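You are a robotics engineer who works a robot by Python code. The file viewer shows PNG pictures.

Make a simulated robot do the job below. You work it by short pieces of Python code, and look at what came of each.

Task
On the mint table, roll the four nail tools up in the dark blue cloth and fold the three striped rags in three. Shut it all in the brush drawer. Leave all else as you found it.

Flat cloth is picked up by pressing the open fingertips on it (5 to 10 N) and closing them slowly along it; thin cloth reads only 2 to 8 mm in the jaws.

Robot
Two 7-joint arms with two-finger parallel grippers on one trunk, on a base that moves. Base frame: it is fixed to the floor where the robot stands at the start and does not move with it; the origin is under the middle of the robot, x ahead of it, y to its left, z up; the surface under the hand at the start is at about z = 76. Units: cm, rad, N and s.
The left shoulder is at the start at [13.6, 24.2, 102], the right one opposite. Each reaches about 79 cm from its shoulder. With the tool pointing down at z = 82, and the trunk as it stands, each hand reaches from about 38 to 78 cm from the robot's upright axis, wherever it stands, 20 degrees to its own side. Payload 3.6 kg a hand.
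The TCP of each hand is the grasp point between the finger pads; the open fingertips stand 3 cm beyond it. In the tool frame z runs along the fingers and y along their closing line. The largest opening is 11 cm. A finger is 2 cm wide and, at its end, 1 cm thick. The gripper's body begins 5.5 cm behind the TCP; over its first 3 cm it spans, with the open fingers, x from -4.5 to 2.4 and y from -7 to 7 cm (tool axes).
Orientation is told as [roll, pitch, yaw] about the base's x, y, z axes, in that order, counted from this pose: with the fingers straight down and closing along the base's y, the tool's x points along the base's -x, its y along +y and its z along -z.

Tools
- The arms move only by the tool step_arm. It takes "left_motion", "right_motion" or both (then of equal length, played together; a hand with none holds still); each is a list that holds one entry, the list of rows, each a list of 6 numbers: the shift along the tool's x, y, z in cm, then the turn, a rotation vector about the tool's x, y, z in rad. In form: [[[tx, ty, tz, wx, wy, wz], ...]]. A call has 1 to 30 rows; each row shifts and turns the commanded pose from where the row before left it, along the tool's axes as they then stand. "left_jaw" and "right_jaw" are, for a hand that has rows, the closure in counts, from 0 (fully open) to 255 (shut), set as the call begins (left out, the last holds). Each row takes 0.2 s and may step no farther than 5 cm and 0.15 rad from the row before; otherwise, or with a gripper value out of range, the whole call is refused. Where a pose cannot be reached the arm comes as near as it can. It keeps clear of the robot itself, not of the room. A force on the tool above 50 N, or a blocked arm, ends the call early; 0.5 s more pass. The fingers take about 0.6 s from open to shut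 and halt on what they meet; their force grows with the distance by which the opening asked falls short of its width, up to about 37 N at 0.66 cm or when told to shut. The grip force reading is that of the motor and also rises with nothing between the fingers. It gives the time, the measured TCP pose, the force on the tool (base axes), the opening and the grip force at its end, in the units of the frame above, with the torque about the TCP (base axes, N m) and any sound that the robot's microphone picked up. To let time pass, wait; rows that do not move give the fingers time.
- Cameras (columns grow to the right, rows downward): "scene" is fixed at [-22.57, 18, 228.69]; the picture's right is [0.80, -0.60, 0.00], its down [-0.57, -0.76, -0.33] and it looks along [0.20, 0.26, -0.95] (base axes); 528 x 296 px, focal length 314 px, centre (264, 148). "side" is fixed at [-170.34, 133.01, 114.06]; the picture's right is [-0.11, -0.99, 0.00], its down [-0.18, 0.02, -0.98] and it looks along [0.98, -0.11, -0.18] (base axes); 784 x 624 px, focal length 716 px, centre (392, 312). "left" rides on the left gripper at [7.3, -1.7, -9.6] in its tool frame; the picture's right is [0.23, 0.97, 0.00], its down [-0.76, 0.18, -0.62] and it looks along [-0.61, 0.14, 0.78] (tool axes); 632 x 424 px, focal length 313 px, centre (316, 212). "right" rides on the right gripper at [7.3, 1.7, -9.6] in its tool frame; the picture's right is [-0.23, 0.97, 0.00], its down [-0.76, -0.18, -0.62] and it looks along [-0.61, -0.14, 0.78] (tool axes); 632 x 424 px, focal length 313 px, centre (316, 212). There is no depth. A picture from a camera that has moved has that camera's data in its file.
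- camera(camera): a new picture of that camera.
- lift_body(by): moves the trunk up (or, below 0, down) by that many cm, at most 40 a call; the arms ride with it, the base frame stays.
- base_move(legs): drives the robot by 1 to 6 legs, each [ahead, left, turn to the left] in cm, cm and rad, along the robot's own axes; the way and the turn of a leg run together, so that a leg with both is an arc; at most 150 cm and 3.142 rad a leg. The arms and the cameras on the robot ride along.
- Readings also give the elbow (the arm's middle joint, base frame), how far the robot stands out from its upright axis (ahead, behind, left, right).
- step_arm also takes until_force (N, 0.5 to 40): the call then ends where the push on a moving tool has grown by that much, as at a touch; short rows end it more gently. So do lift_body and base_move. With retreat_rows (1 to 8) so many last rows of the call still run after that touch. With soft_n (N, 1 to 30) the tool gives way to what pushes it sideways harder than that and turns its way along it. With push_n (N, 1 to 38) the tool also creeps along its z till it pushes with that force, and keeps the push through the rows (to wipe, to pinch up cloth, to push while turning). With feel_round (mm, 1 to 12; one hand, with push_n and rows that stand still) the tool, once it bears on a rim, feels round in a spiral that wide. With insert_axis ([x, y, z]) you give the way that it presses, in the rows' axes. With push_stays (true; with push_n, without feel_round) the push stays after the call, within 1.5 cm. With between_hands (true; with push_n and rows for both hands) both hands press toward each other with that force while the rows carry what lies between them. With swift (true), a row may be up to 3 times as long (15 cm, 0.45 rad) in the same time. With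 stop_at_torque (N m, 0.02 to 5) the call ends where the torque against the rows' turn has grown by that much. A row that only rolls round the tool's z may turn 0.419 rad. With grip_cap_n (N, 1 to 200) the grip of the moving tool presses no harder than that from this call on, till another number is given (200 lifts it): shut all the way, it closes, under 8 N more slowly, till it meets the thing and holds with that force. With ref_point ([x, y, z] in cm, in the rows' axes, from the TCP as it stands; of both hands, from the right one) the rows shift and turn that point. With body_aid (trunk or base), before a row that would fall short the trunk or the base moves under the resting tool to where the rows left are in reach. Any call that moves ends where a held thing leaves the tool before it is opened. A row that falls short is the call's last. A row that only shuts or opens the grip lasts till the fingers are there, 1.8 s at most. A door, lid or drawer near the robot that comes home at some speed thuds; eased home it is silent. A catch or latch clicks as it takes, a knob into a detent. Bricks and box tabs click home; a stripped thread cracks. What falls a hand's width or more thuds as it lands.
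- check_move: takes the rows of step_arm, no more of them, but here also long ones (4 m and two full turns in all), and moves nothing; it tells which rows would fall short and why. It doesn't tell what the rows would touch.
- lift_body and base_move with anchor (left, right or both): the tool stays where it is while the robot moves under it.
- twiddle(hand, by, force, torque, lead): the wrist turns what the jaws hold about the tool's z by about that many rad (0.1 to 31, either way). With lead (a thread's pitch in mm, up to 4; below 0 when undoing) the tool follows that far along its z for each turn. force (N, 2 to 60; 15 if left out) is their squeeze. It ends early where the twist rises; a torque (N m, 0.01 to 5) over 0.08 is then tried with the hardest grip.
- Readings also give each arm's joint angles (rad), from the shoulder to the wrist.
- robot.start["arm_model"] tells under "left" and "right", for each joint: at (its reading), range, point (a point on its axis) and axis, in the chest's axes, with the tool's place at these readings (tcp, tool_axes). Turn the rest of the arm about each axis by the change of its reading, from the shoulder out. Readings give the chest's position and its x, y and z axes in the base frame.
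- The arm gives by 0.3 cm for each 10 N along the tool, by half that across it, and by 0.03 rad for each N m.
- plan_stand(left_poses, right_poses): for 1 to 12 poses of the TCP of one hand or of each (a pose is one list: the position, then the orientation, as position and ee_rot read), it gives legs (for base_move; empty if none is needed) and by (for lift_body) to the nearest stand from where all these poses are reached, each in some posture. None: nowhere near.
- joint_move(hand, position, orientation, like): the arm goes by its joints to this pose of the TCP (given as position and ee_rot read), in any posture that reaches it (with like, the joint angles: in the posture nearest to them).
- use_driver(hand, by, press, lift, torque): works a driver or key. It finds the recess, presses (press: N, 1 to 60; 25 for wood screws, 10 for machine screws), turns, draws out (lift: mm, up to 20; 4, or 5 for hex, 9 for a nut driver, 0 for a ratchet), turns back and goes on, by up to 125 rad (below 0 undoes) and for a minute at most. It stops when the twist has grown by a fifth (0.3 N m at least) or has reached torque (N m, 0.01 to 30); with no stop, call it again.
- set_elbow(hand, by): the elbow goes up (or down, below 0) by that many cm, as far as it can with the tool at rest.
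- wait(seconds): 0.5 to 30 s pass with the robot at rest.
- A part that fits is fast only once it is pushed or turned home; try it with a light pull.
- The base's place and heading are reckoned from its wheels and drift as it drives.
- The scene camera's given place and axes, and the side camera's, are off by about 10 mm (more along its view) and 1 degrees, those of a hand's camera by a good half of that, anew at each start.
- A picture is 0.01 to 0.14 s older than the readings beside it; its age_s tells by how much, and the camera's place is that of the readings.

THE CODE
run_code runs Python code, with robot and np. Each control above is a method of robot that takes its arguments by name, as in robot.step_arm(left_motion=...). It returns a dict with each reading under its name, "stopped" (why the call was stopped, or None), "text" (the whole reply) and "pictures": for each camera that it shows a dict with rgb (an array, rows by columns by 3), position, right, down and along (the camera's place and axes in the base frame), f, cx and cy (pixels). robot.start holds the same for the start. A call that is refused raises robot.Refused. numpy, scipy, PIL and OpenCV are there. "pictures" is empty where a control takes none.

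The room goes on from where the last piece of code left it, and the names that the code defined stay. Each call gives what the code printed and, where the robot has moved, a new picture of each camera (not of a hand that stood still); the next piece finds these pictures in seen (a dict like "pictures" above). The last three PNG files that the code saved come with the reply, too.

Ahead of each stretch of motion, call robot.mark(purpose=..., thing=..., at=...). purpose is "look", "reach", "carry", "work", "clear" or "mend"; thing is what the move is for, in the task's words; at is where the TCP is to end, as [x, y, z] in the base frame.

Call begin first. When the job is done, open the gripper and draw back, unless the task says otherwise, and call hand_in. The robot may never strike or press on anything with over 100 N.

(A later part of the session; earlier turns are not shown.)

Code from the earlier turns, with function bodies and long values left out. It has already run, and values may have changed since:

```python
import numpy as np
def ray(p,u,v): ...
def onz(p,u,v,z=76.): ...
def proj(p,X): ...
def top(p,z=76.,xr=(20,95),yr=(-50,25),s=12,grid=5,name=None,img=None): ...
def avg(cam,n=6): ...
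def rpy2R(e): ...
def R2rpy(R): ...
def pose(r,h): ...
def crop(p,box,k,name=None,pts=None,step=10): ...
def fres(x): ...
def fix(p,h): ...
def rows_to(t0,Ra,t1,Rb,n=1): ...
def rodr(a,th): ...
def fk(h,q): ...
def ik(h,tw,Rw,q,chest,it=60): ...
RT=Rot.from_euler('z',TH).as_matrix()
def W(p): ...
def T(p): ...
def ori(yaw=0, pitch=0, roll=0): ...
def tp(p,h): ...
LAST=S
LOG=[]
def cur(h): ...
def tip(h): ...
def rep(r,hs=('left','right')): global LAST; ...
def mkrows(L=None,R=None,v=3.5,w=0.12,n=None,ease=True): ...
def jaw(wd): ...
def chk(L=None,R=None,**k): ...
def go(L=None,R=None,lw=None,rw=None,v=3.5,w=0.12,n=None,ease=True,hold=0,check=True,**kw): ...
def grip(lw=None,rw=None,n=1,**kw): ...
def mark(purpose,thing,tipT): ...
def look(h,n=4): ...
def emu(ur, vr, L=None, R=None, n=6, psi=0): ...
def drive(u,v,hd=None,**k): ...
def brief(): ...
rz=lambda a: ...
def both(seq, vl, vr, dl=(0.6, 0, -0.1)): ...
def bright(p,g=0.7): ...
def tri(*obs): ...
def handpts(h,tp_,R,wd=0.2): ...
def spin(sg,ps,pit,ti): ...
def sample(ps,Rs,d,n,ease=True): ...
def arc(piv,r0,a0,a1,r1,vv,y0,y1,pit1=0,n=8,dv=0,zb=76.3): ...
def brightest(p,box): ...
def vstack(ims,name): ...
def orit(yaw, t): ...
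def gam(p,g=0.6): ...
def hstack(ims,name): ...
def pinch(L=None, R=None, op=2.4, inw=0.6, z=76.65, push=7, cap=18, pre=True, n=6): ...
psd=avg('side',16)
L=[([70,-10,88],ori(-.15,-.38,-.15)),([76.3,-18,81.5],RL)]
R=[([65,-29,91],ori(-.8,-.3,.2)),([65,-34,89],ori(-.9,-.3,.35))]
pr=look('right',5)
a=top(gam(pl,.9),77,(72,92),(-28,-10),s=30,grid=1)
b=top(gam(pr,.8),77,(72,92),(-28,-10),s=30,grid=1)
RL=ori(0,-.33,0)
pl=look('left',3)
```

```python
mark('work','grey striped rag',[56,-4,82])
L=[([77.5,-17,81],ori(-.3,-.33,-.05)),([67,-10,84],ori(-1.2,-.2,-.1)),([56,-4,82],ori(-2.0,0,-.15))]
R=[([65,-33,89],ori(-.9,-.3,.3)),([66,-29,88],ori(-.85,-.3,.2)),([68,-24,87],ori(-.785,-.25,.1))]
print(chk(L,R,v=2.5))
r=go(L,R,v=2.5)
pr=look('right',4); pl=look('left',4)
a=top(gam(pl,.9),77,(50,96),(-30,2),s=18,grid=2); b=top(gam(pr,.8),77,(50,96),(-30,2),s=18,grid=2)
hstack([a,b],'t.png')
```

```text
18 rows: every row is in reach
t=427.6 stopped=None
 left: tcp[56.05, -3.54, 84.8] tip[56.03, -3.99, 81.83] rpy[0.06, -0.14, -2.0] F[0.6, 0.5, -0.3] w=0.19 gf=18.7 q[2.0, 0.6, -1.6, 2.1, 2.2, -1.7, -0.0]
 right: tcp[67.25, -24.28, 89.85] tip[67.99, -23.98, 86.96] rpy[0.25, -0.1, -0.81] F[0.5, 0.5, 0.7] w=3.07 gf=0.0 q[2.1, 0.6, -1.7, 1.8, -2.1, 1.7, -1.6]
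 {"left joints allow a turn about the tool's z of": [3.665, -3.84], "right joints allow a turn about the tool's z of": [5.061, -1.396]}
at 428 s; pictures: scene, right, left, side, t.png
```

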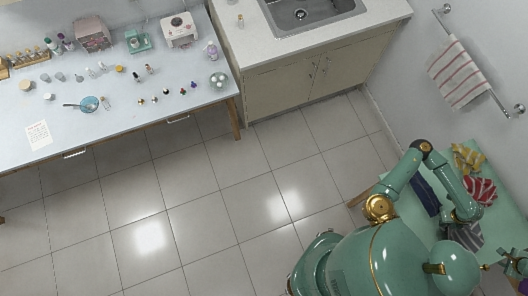

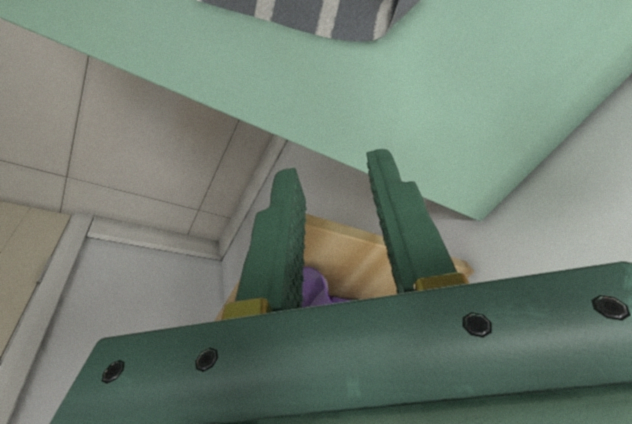

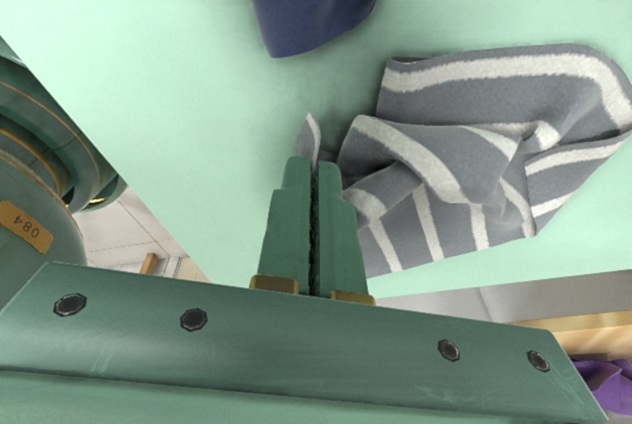

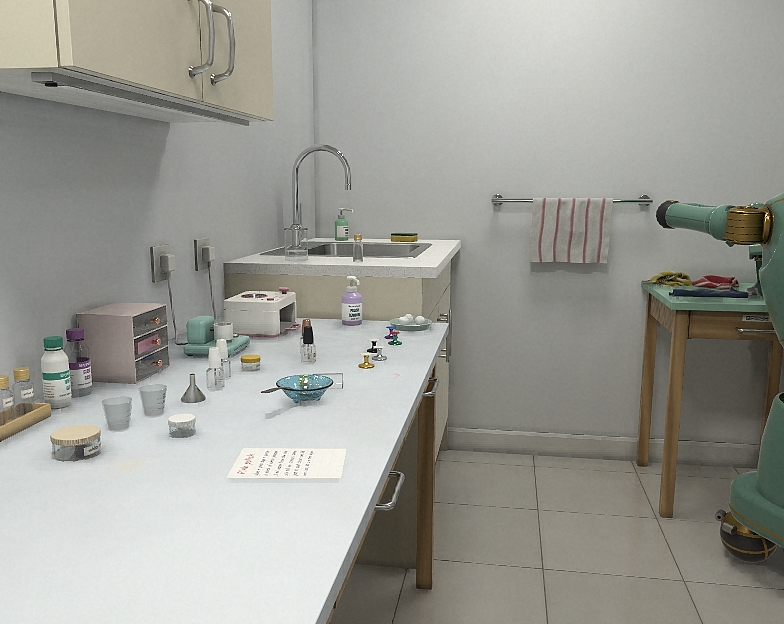

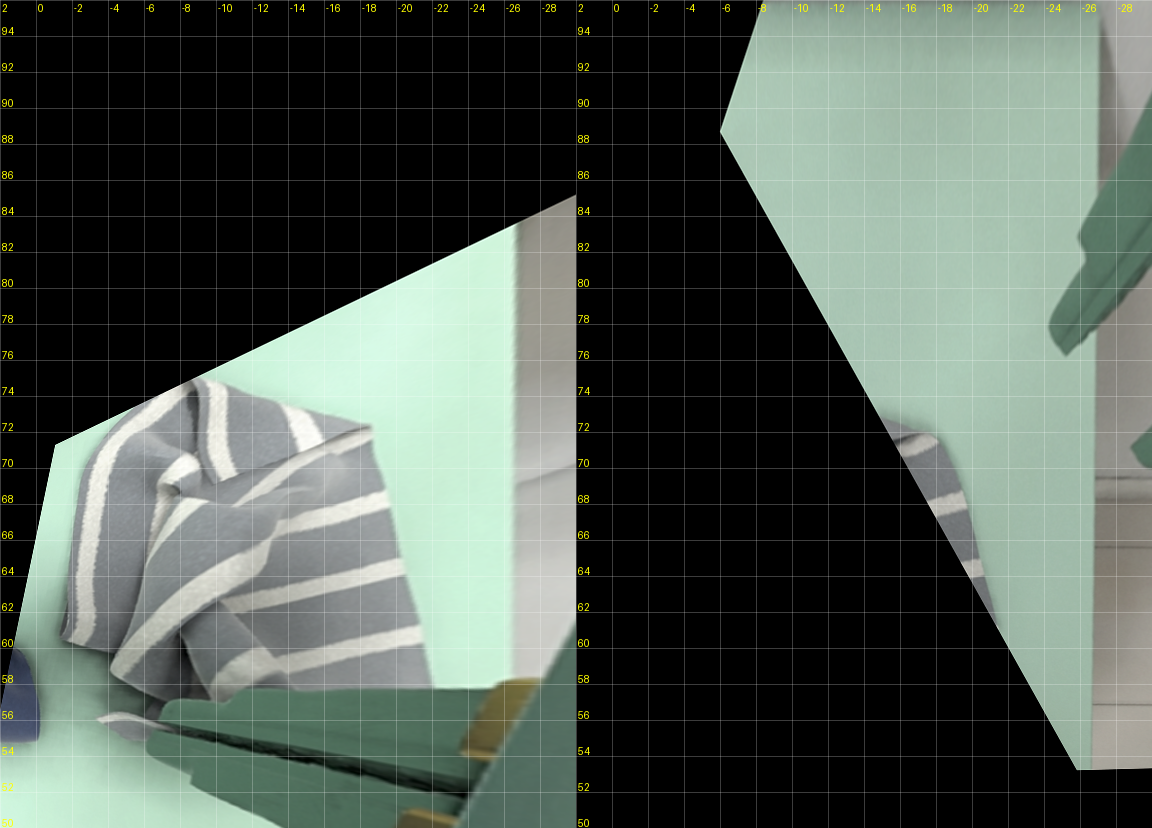

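```python
mark('reach','grey striped rag',[57.5,-21,81.5])
RR=ori(-.65,0,0)
r=go(R=[([57.5,-21,81.5],RR)],rw=2.6)
pr=look('right',4)
top(gam(pr,.8),76.7,(48,66),(-27,-6),s=40,grid=1,name='t.png')
```

```text
t=429.1 stopped=None
 right: tcp[57.46, -21.04, 84.4] tip[57.47, -21.05, 81.4] rpy[-0.0, -0.0, -0.64] F[0.5, 0.2, 0.2] w=2.57 gf=0.1 q[2.1, 0.5, -1.7, 2.0, -2.0, 1.8, -1.6]
 {"right joints allow a turn about the tool's z of": [5.061, -1.396]}
at 429 s; pictures: scene, right, side, t.png
```

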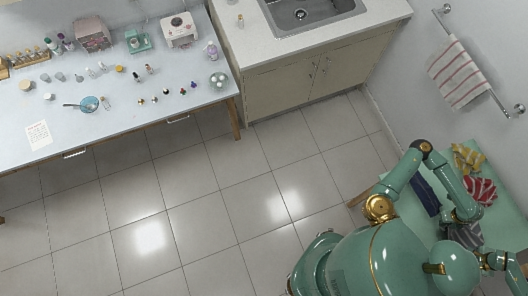

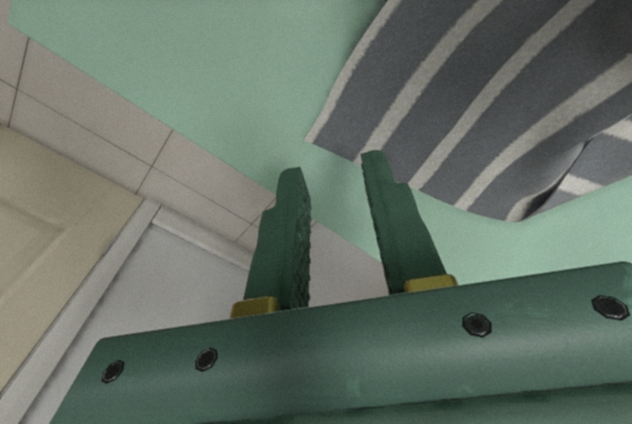

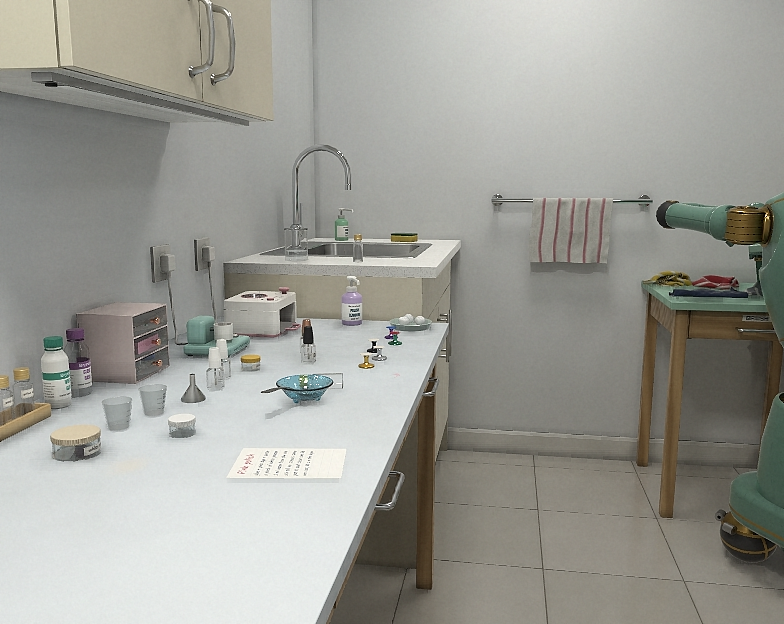

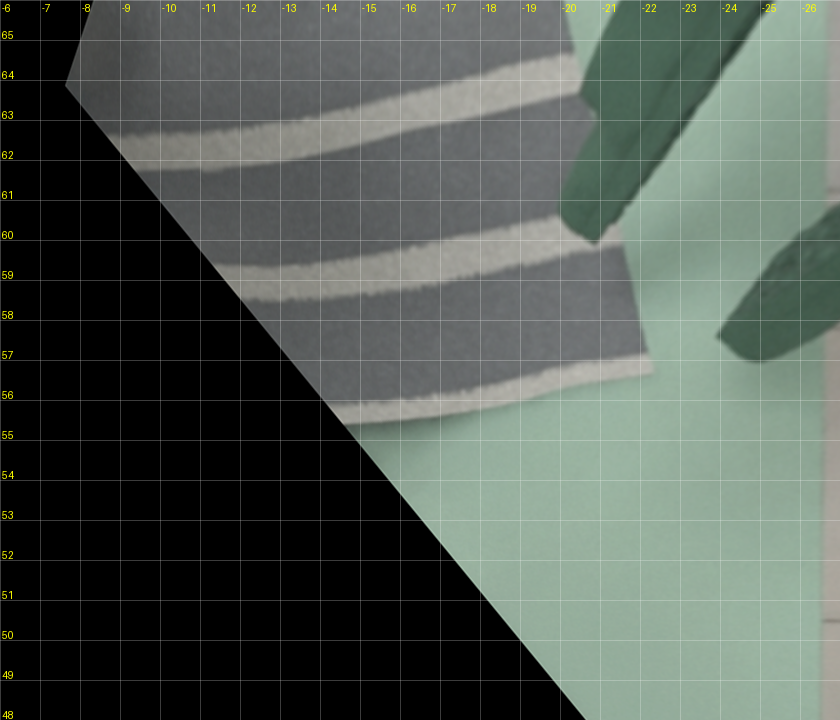

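```python
RR=ori(-.61)
mark('reach','grey striped rag',[58.1,-20.25,76.4])
r=pinch(None,((58.1,-20.25),RR,(.57,.82)),op=2.4,inw=0.2,z=76.7)
if LAST['right_grip_width']>0.08:
    mark('work','grey striped rag',[62,-22,103])
    L=[([57,-4,86],ori(-1.9,0,-.2)),([60,-3.5,95],ori(-1.7,-.05,-.45)),([62,-3.2,103.5],ori(-1.57,-.15,-.65))]
    R=[([58,-20.6,84],ori(-.85,0,.15)),([60,-21.3,95],ori(-1.3,-.05,.45)),([62,-22,103.5],ori(-1.57,-.15,.65))]
    print(chk(L,R,v=2.6))
    r=go(L,R,v=2.6)
pr=look('right',2); pl=look('left',2)
```

```text
t=430.3 stopped=None
 right: tcp[58.1, -20.31, 79.76] tip[58.09, -20.32, 76.76] rpy[-0.01, 0.0, -0.62] F[0.0, -0.1, 0.2] w=2.57 gf=0.1 q[2.0, 0.5, -1.8, 2.0, -2.1, 1.7, -1.6]
 {"right joints allow a turn about the tool's z of": [5.061, -1.396]}
t=431.4 stopped=None
 right: tcp[58.14, -20.26, 79.41] tip[58.14, -20.26, 76.41] rpy[-0.0, 0.0, -0.62] F[-0.5, -0.8, 9.5] w=2.29 gf=0.5 q[2.0, 0.5, -1.8, 2.0, -2.1, 1.7, -1.6]
 {'left_mean force': [0.51, -0.19, 0.04], 'right_mean force': [-0.05, -0.21, 4.36], "right joints allow a turn about the tool's z of": [5.061, -1.396]}
t=434.4 stopped=None
 right: tcp[58.23, -20.12, 79.41] tip[58.22, -20.12, 76.41] rpy[-0.0, 0.0, -0.62] F[-1.0, -1.3, 6.8] w=0.0 gf=24.6 q[2.0, 0.5, -1.8, 1.9, -2.1, 1.7, -1.6]
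 {'left_mean force': [0.5, -0.2, 0.06], 'right_mean force': [-1.38, -0.86, 6.9], "right joints allow a turn about the tool's z of": [5.061, -1.396]}
at 434 s; pictures: scene, right, side
```

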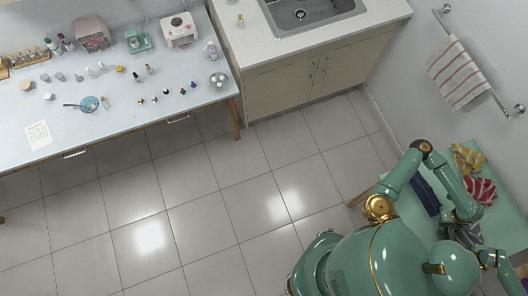

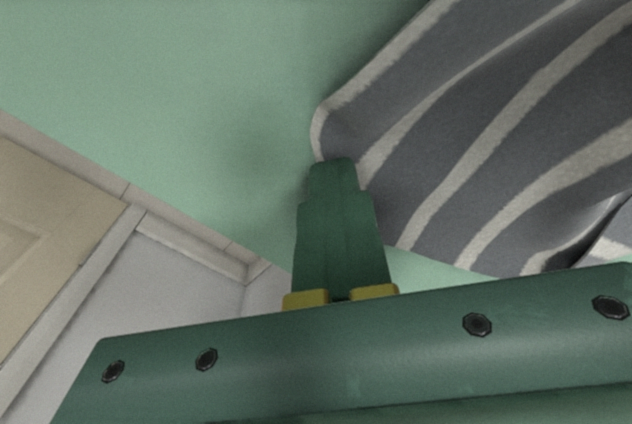

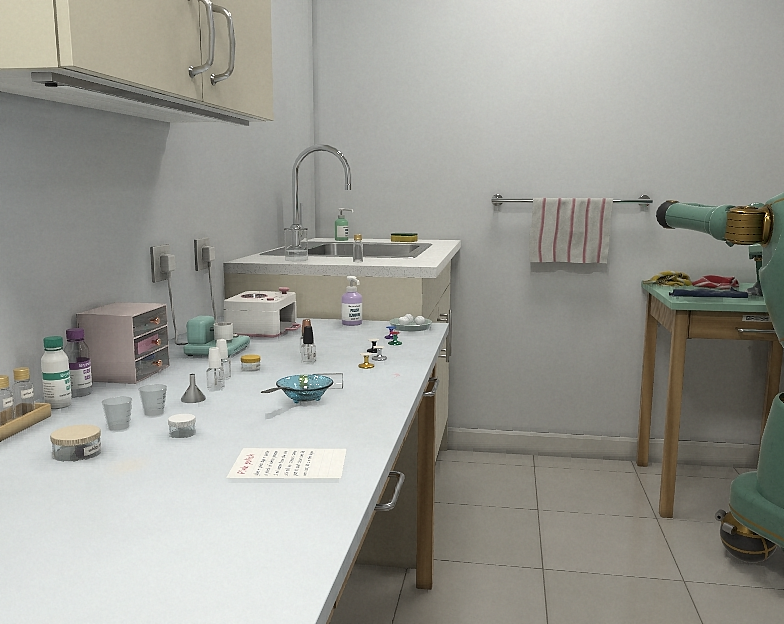

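```python
mark('mend','grey striped rag',[58.6,-19.6,79])
r=go(R=[([58.2,-20.1,77.8],RR)],v=1.5)
r=go(R=[([58.6,-19.6,79.5],RR)],rw=4.2,n=3)
pr=look('right',4)
top(gam(pr,.8),76.7,(48,66),(-27,-6),s=40,grid=1,name='t.png')
```

```text
t=435.1 stopped=None
 right: tcp[58.16, -20.06, 80.48] tip[58.17, -20.07, 77.48] rpy[0.0, -0.01, -0.6] F[-0.2, 0.3, -0.2] w=0.0 gf=24.5 q[2.0, 0.5, -1.8, 2.0, -2.1, 1.7, -1.6]
 {"right joints allow a turn about the tool's z of": [5.061, -1.396]}
t=436.1 stopped=None
 right: tcp[58.63, -19.6, 82.49] tip[58.63, -19.61, 79.49] rpy[-0.0, -0.0, -0.61] F[0.1, 0.1, 0.2] w=4.15 gf=0.0 q[2.0, 0.5, -1.7, 1.9, -2.0, 1.7, -1.6]
 {"right joints allow a turn about the tool's z of": [5.061, -1.396]}
at 436 s; pictures: scene, right, side, t.png
```

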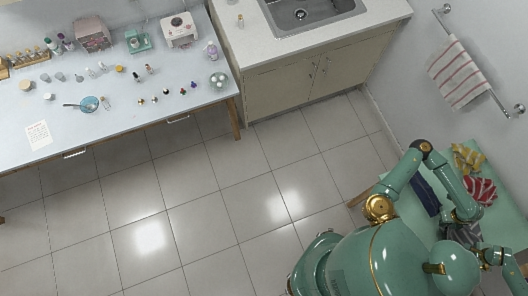

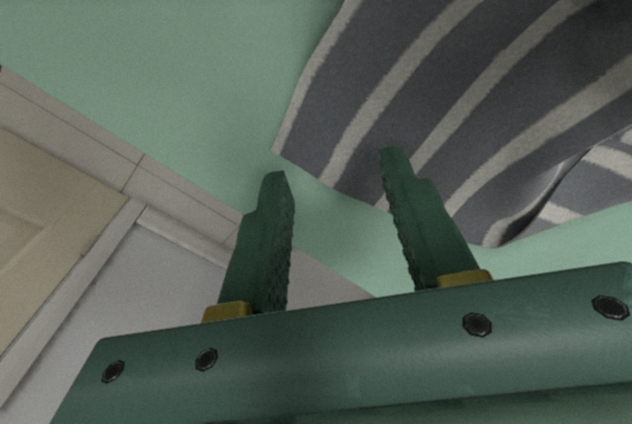

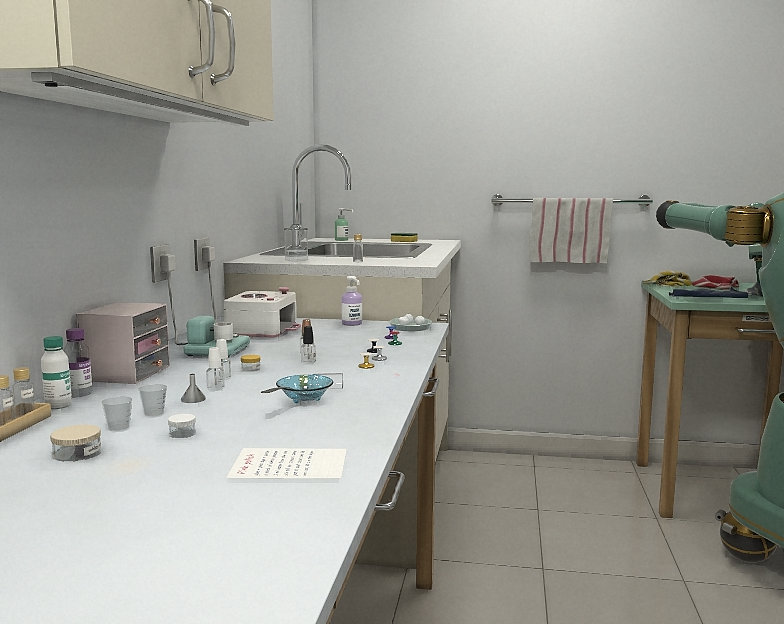

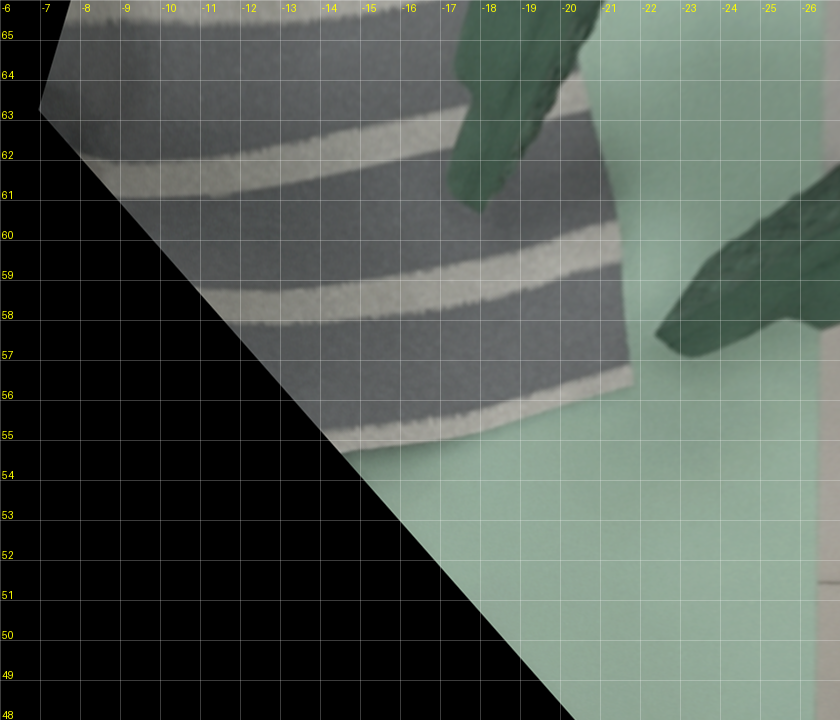

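```python
import re,ast
def parse(tx):
    d={}
    for l in tx.split('\n'):
        if ': ' in l:
            k,v=l.split(': ',1)
            try: d[k]=ast.literal_eval(v)
            except Exception: pass
    return d
D=[parse(t) for t in LOG]
def cop(d0,d1,h):
    t,R=pose(d1,h)
    F=np.array(d1[h+'_force'])-np.array(d0[h+'_force']); M=np.array(d1[h+'_ft_torque'])-np.array(d0[h+'_ft_torque'])
    Ft=R.T@F; Mt=R.T@M*100
    # contact at (x,y,3): Mx=y*Fz-3*Fy ; My=3*Fx-x*Fz
    return (3*Ft[0]-Mt[1])/Ft[2],(Mt[0]+3*Ft[1])/Ft[2],Ft[2],R
for i in range(1,len(D)-1):
    for h in('left','right'):
        try:
            a,b,c=D[i-1],D[i],D[i+1]
            if b[h+'_force'][2]>5 and abs(a[h+'_force'][2])<1.5 and b[h+'_grip_width']>1.5 and c[h+'_grip_width']<1:
                x,y,fz,R=cop(a,b,h); Rt_=RT.T@R
                print(b['t'],h,'op',b[h+'_grip_width'],'cop x %.1f y %.1f F %.1f'%(x,y,fz),'ydir',Rt_[:,1].round(3),'pos',T(b[h+'_position']).round(1),'->',c[h+'_grip_width'])
        except Exception as e: pass
```

```text
60.4 right op 3.01 cop x -0.1 y 2.3 F -7.4 ydir [0.004 1.    0.   ] pos [68.5  1.4 79.4] -> 0.19
82.2 left op 2.39 cop x 0.7 y 3.2 F -7.7 ydir [ 0.708 -0.706 -0.002] pos [46.7 23.2 79.2] -> 0.0
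85.9 left op 2.98 cop x -0.5 y 0.5 F -10.6 ydir [ 0.706 -0.708  0.002] pos [47.8 21.9 79.2] -> 0.19
218.4 left op 2.76 cop x 0.3 y -2.0 F -8.5 ydir [-0.005  1.    -0.002] pos [63.  14.5 79.4] -> 0.19
277.4 right op 1.92 cop x -0.9 y -1.7 F -9.3 ydir [1.    0.001 0.007] pos [51.4  9.5 79.4] -> 0.22
313.3 left op 2.39 cop x -2.1 y -2.3 F -8.2 ydir [ 0.707 -0.703  0.075] pos [68.   3.5 79.5] -> 0.19
313.3 right op 2.42 cop x 0.0 y 0.3 F -9.6 ydir [-0.704 -0.71  -0.002] pos [48.8  3.7 79.4] -> 0.15
372.1 left op 2.39 cop x -0.4 y 0.8 F -7.6 ydir [0.703 0.712 0.005] pos [64.9 23.3 79.4] -> 0.0
372.1 right op 2.39 cop x -0.1 y -2.3 F -8.0 ydir [ 0.708 -0.706  0.003] pos [64.4  4.5 79.4] -> 0.19
380.1 left op 3.91 cop x 0.4 y -2.1 F -9.0 ydir [ 0.709  0.705 -0.003] pos [65.3 23.9 79.3] -> 0.28
402.1 right op 2.42 cop x 0.6 y 0.1 F -7.6 ydir [0.709 0.705 0.   ] pos [47.2  4.3 79.4] -> 0.15
421.1 left op 4.03 cop x 0.6 y -2.7 F -8.4 ydir [ 0.001  1.    -0.007] pos [ 78.9 -17.4  79.6] -> 0.19
431.4 right op 2.29 cop x 0.1 y 0.2 F -9.3 ydir [ 0.579  0.816 -0.002] pos [ 58.1 -20.3  79.4] -> 0.0
at 436 s; pictures: none, as the robot has not moved
```

```python
mark('mend','grey striped rag',[58.3,-19.1,76.4])
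r=pinch(None,((58.05,-19.4),RR,(.57,.82)),op=3.6,inw=0.4,z=76.7,pre=False,push=8)
pr=look('right',3)
crop(gam(pr,.8),(220,40,440,220),3,'a.png')
```

```text
t=437.0 stopped=None
 right: tcp[58.05, -19.38, 79.75] tip[58.03, -19.37, 76.75] rpy[-0.0, 0.01, -0.61] F[0.0, 0.2, 0.2] w=3.56 gf=0.2 q[2.0, 0.5, -1.8, 1.9, -2.1, 1.7, -1.6]
 {"right joints allow a turn about the tool's z of": [5.061, -1.396]}
t=437.7 stopped=None
 right: tcp[58.05, -19.41, 79.42] tip[58.03, -19.4, 76.42] rpy[-0.0, 0.01, -0.61] F[0.5, -1.9, 9.1] w=3.56 gf=0.0 q[2.0, 0.5, -1.8, 1.9, -2.1, 1.7, -1.6]
 {'left_mean force': [0.47, 0.21, 0.24], 'right_mean force': [-0.14, -0.01, 2.44], "right joints allow a turn about the tool's z of": [5.061, -1.396]}
t=441.3 stopped=None
 right: tcp[58.25, -19.08, 79.4] tip[58.25, -19.08, 76.4] rpy[0.0, 0.0, -0.61] F[-0.7, -0.4, 6.6] w=0.22 gf=19.1 q[2.0, 0.5, -1.8, 1.9, -2.1, 1.7, -1.6]
 {'left_mean force': [0.31, -0.25, 0.09], 'right_mean force': [-1.31, -1.05, 7.87], "right joints allow a turn about the tool's z of": [5.061, -1.396]}
at 441 s; pictures: scene, right, side, a.png
```

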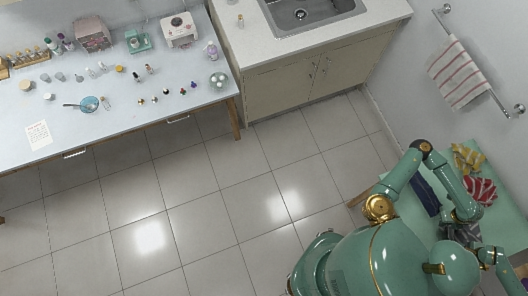

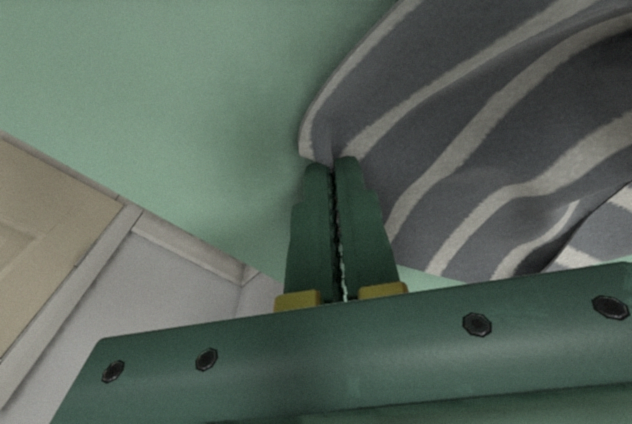

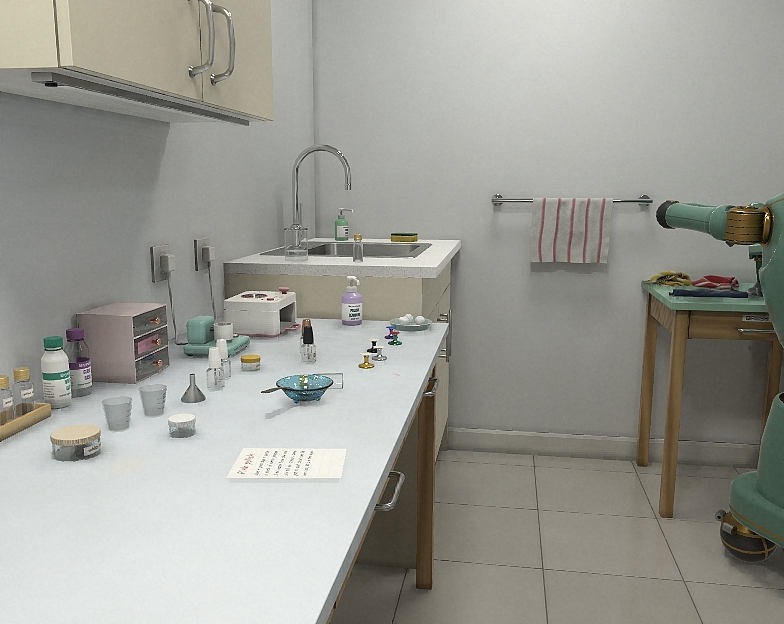

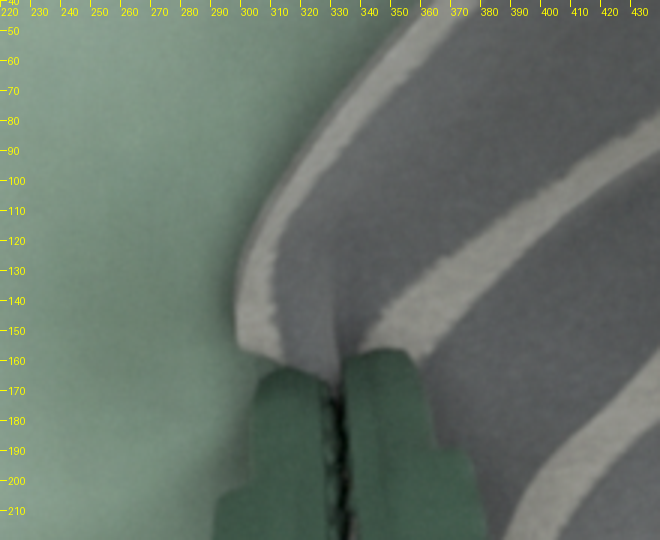

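```python
mark('work','grey striped rag',[62,-22,104])
L=[([57,-4,86],ori(-1.9,0,-.2)),([60,-4,95],ori(-1.7,-.05,-.45)),([62,-4,104],ori(-1.57,-.15,-.7))]
R=[([58.3,-19.6,84],ori(-.85,0,.15)),([60,-20.6,95],ori(-1.3,-.05,.45)),([62,-21.3,104],ori(-1.57,-.15,.7))]
print(chk(L,R,v=2.6))
r=go(L,R,v=2.6)
r=go([([62,0,104],None)],[([62,-25.3,104],None)],v=0.5,ease=False,until_force=2.5)
pr=look('right',2); pl=look('left',2); ps=avg('scene',4)
crop(gam(ps),(400,170,528,296),6,'a.png')
```

```text
13 rows: every row is in reach
t=444.5 stopped=None
 left: tcp[61.54, -2.1, 106.29] tip[62.0, -4.02, 104.03] rpy[0.15, -0.7, -1.57] F[1.1, -0.2, -0.1] w=0.19 gf=18.8 q[2.2, 0.8, -1.3, 1.9, 2.4, -1.5, 0.1]
 right: tcp[61.63, -23.26, 106.01] tip[62.07, -21.35, 103.74] rpy[0.15, 0.7, -1.57] F[0.4, 1.6, 0.5] w=0.22 gf=19.4 q[2.0, 0.8, -1.1, 1.9, -1.6, 1.6, -0.9]
 {"left joints allow a turn about the tool's z of": [4.014, -3.491], "right joints allow a turn about the tool's z of": [3.84, -2.094]}
t=446.2 stopped=stopped in row 3 (left hand): the force on the tool changed by as much as was asked; the commanded pose now lies on the row's line, as far along as the tool got
 left: tcp[61.56, -1.57, 106.23] tip[62.02, -3.48, 103.97] rpy[0.15, -0.7, -1.57] F[1.0, -1.3, -0.3] w=0.19 gf=18.6 q[2.2, 0.8, -1.3, 1.9, 2.4, -1.5, 0.1]
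 right: tcp[61.64, -23.74, 106.0] tip[62.09, -21.82, 103.73] rpy[0.15, 0.7, -1.57] F[0.7, 2.6, 0.3] w=0.22 gf=18.3 q[2.0, 0.9, -1.1, 1.9, -1.6, 1.6, -0.9]
 {"left joints allow a turn about the tool's z of": [4.014, -3.491], "right joints allow a turn about the tool's z of": [3.84, -2.094], 'stopped in row 3 (left hand)': "the force on the tool changed by as much as was asked; the commanded pose now lies on the row's line, as far along as the tool got"}
at 448 s; pictures: scene, right, left, side, a.png
```

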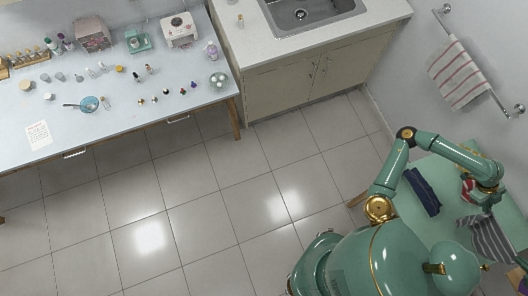

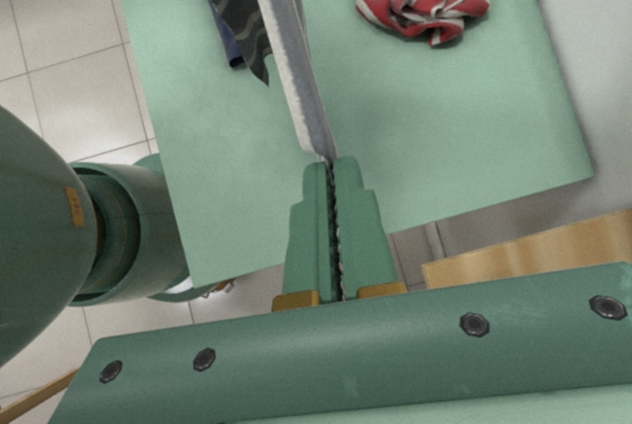

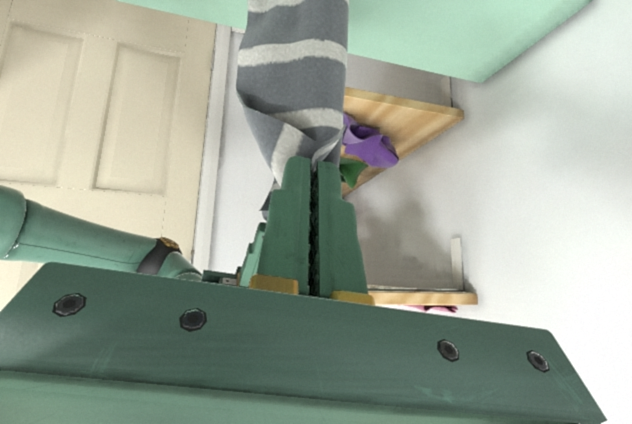

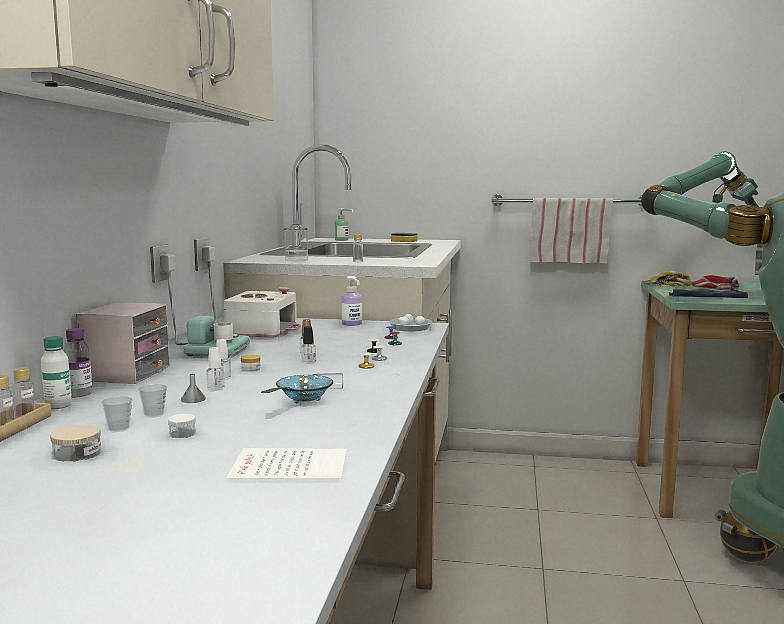

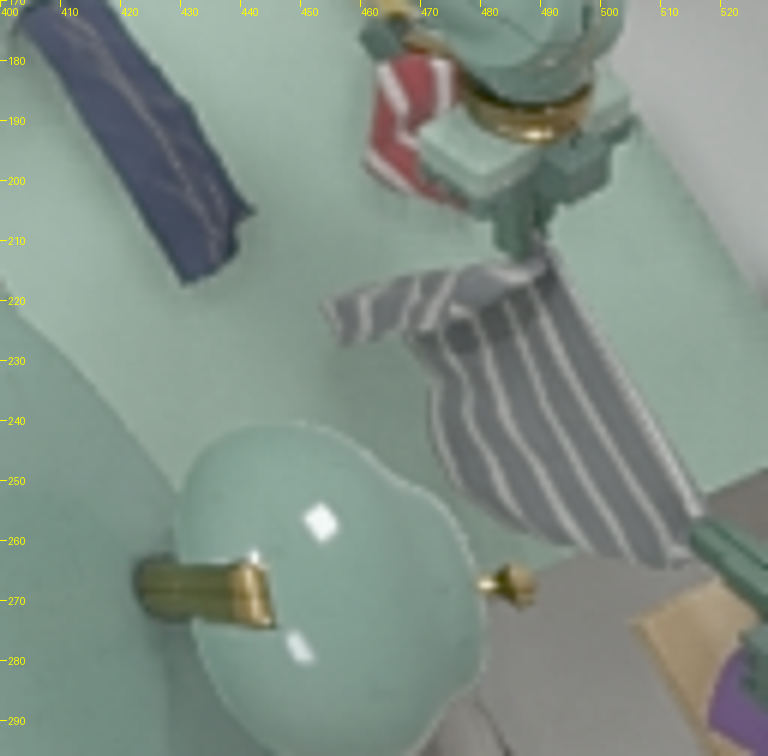

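```python
mark('work','grey striped rag',[66,-3.6,104])
r=go([([66,-3.6,104],ori(-2.65,-.15,-.6))],[([66,-21.6,103.8],ori(-1.4,-.15,.6))],w=.12)
pr=look('right',2); pl=look('left',2); ps=avg('scene',4)
crop(gam(ps),(400,170,528,296),6,'a.png')
```

```text
t=450.7 stopped=None
 left: tcp[65.56, -1.88, 106.48] tip[65.99, -3.56, 104.03] rpy[0.6, -0.16, -2.65] F[1.2, -0.2, 0.3] w=0.19 gf=18.5 q[2.0, 0.6, -1.1, 1.7, 2.4, -1.8, -0.9]
 right: tcp[65.61, -23.27, 106.22] tip[66.07, -21.59, 103.78] rpy[0.26, 0.57, -1.38] F[0.4, 1.2, 0.4] w=0.22 gf=19.0 q[2.1, 0.7, -1.2, 1.7, -1.7, 1.7, -1.2]
 {"left joints allow a turn about the tool's z of": [2.793, -4.538], "right joints allow a turn about the tool's z of": [4.189, -1.745]}
at 453 s; pictures: scene, right, left, side, a.png
```

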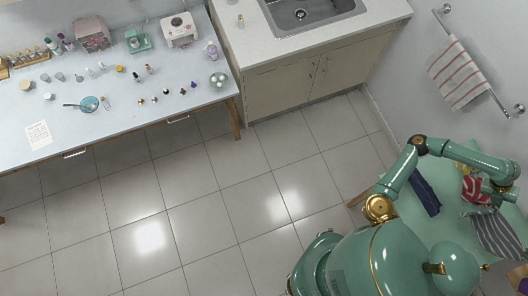

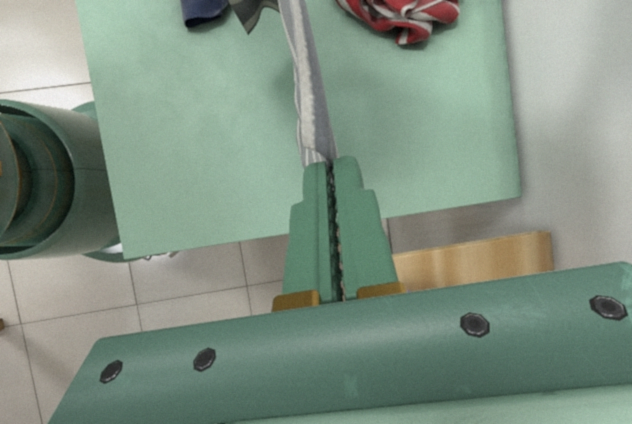

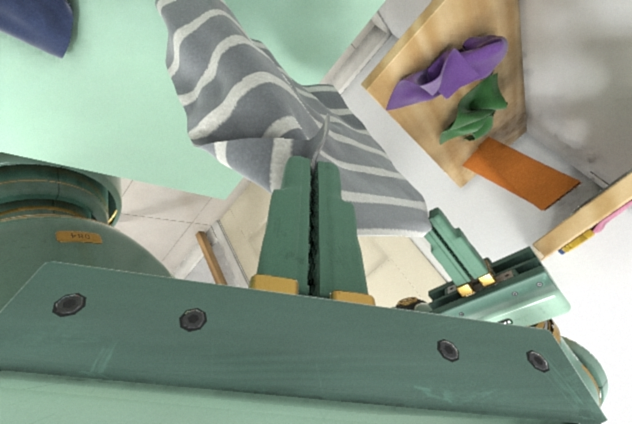

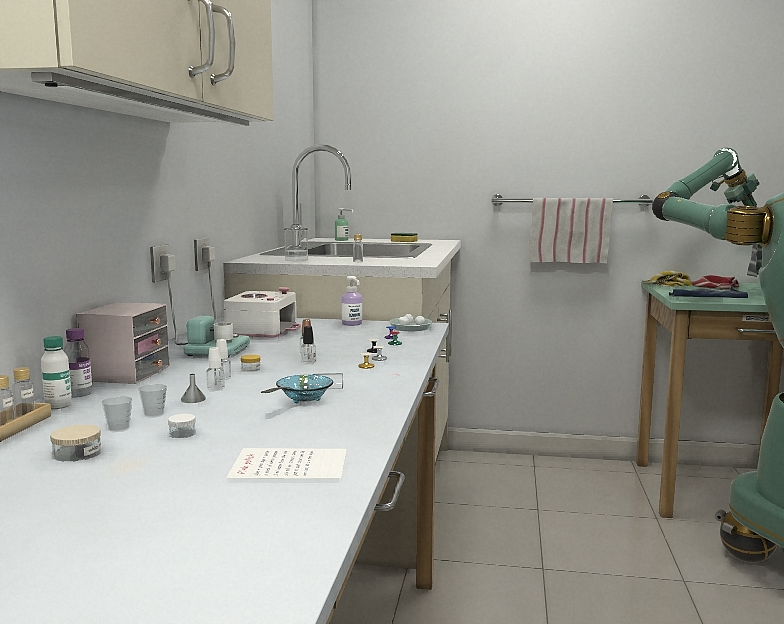

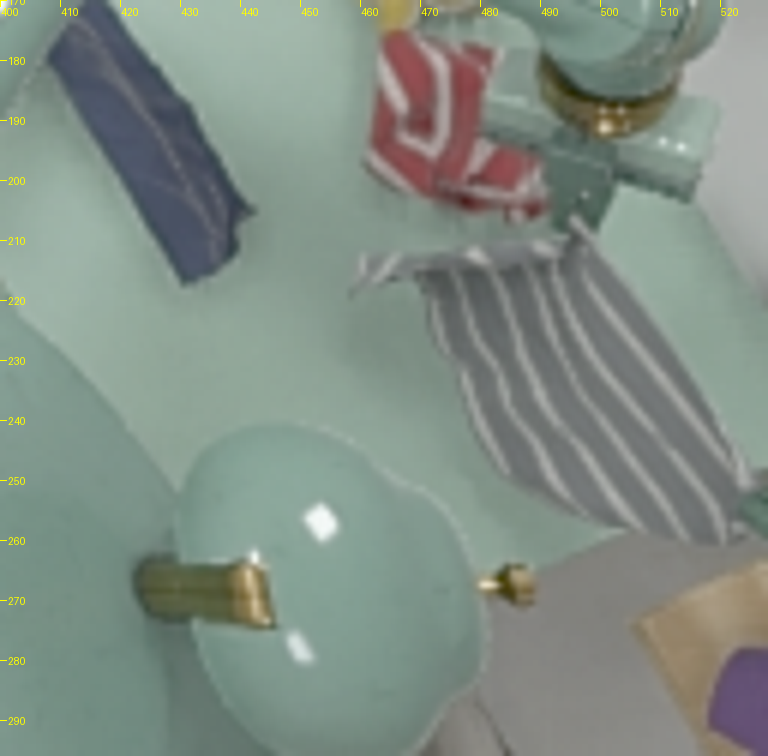

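```python
for z in (102,100):
  for o in [(-1.8,-.5,0),(-1.8,-.7,0),(-1.8,-.6,.3),(-1.8,-.8,.5),(-1.8,-.4,.3),(-1.8,-.3,-.1)]:
    print(z,o,chk([([66,-3.6,z],ori(*o))],[([66,-21.6,z],ori(-1.4,-.3,.6))])[:150].replace('\n',' '))
```

```text
102 (-1.8, -0.5, 0) 9 rows: every row is in reach
102 (-1.8, -0.7, 0) 9 rows: every row is in reach
102 (-1.8, -0.6, 0.3) 10 rows: every row is in reach
102 (-1.8, -0.8, 0.5) 11 rows: every row is in reach
102 (-1.8, -0.4, 0.3) 10 rows: every row is in reach
102 (-1.8, -0.3, -0.1) 9 rows: every row is in reach
100 (-1.8, -0.5, 0) 9 rows: every row is in reach
100 (-1.8, -0.7, 0) 9 rows: every row is in reach
100 (-1.8, -0.6, 0.3) 10 rows: every row is in reach
100 (-1.8, -0.8, 0.5) 11 rows: every row is in reach
100 (-1.8, -0.4, 0.3) 10 rows: every row is in reach
100 (-1.8, -0.3, -0.1) 9 rows: every row is in reach
at 453 s; pictures: scene, side
```

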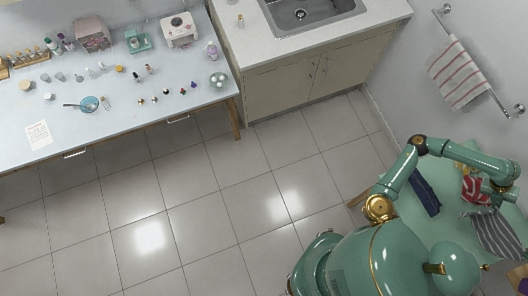

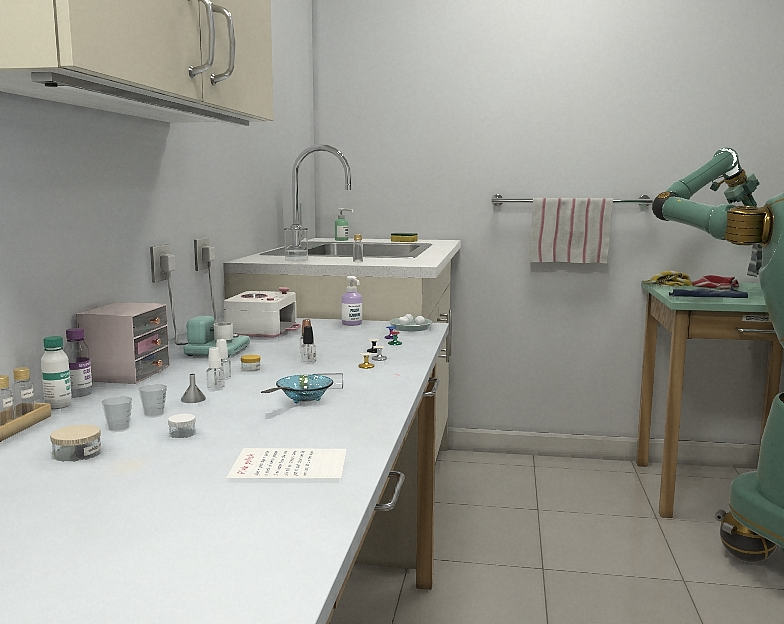

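```python
r=go([([66,-3.6,101.5],ori(-1.9,-.2,.35))],[([66,-21.8,101.5],ori(-1.4,-.2,.6))],w=.12)
pr=look('right',2); pl=look('left',2); ps=avg('scene',4)
crop(gam(ps),(400,170,528,296),6,'a.png')
```

```text
t=455.8 stopped=None
 left: tcp[65.43, -4.57, 104.29] tip[66.05, -3.56, 101.53] rpy[0.08, 0.4, -1.92] F[-0.3, 0.3, 0.0] w=0.19 gf=18.7 q[2.6, 0.1, -1.8, 1.4, 2.7, -2.2, 0.0]
 right: tcp[65.39, -23.51, 103.87] tip[65.97, -21.85, 101.44] rpy[0.3, 0.56, -1.37] F[0.5, 0.9, 0.4] w=0.22 gf=19.1 q[2.1, 0.8, -1.2, 1.8, -1.7, 1.6, -1.1]
 {"left joints allow a turn about the tool's z of": [3.491, -3.316], "right joints allow a turn about the tool's z of": [4.189, -1.92]}
at 457 s; pictures: scene, right, left, side, a.png
```

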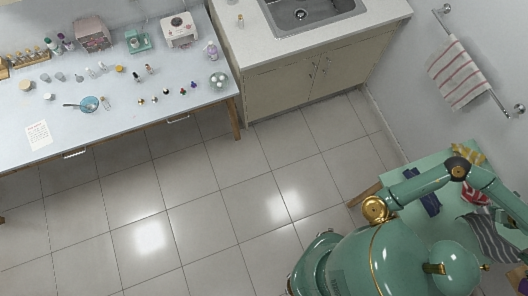

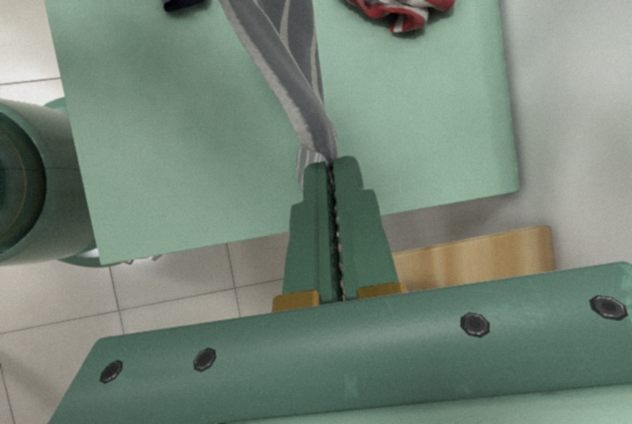

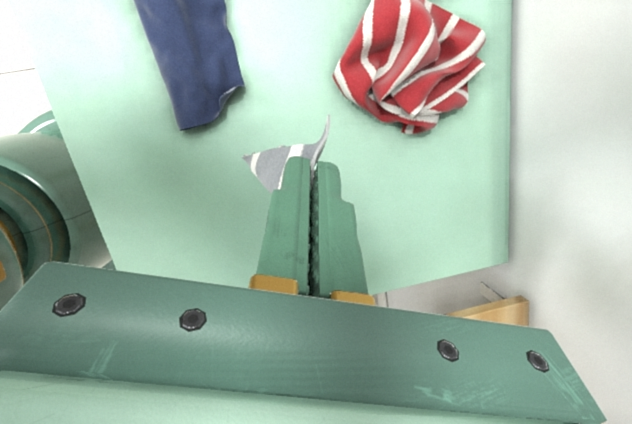

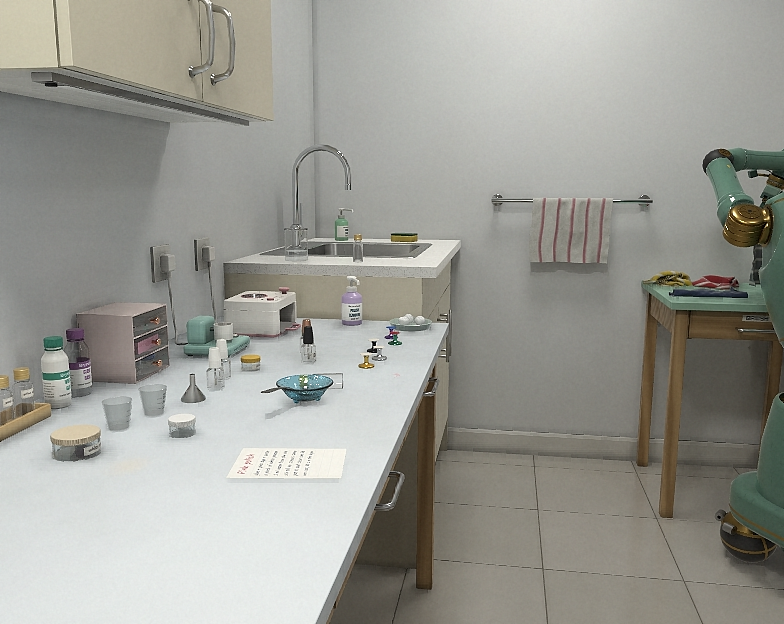

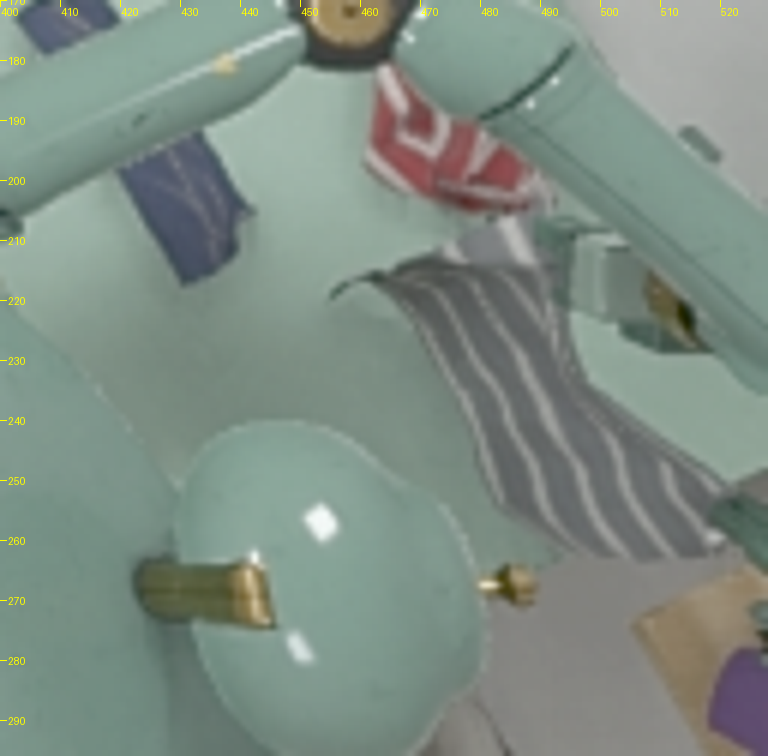

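```python
r=go([([66,-0.5,101.5],None)],[([66,-23.5,101.5],None)],v=0.5,ease=False,until_force=2.5)
pr=look('right',2); pl=look('left',2); ps=avg('scene',4); psd=avg('side',4)
hstack([crop(gam(ps),(430,190,528,296),6),crop(gam(psd),(720,180,784,300),6)],'a.png')
```

```text
t=458.3 stopped=stopped in row 6 (left hand): the force on the tool changed by as much as was asked; the commanded pose now lies on the row's line, as far along as the tool got
 left: tcp[65.35, -2.63, 104.27] tip[65.97, -1.63, 101.51] rpy[0.08, 0.4, -1.92] F[-0.2, -1.3, -0.6] w=0.19 gf=19.1 q[2.6, 0.2, -1.8, 1.5, 2.7, -2.2, 0.0]
 right: tcp[65.4, -24.51, 103.94] tip[65.98, -22.85, 101.51] rpy[0.3, 0.56, -1.37] F[0.4, 2.3, 0.4] w=0.22 gf=19.0 q[2.1, 0.8, -1.2, 1.8, -1.7, 1.6, -1.1]
 {"left joints allow a turn about the tool's z of": [3.491, -3.491], "right joints allow a turn about the tool's z of": [4.189, -1.745], 'stopped in row 6 (left hand)': "the force on the tool changed by as much as was asked; the commanded pose now lies on the row's line, as far along as the tool got"}
at 460 s; pictures: scene, right, left, side, a.png
```

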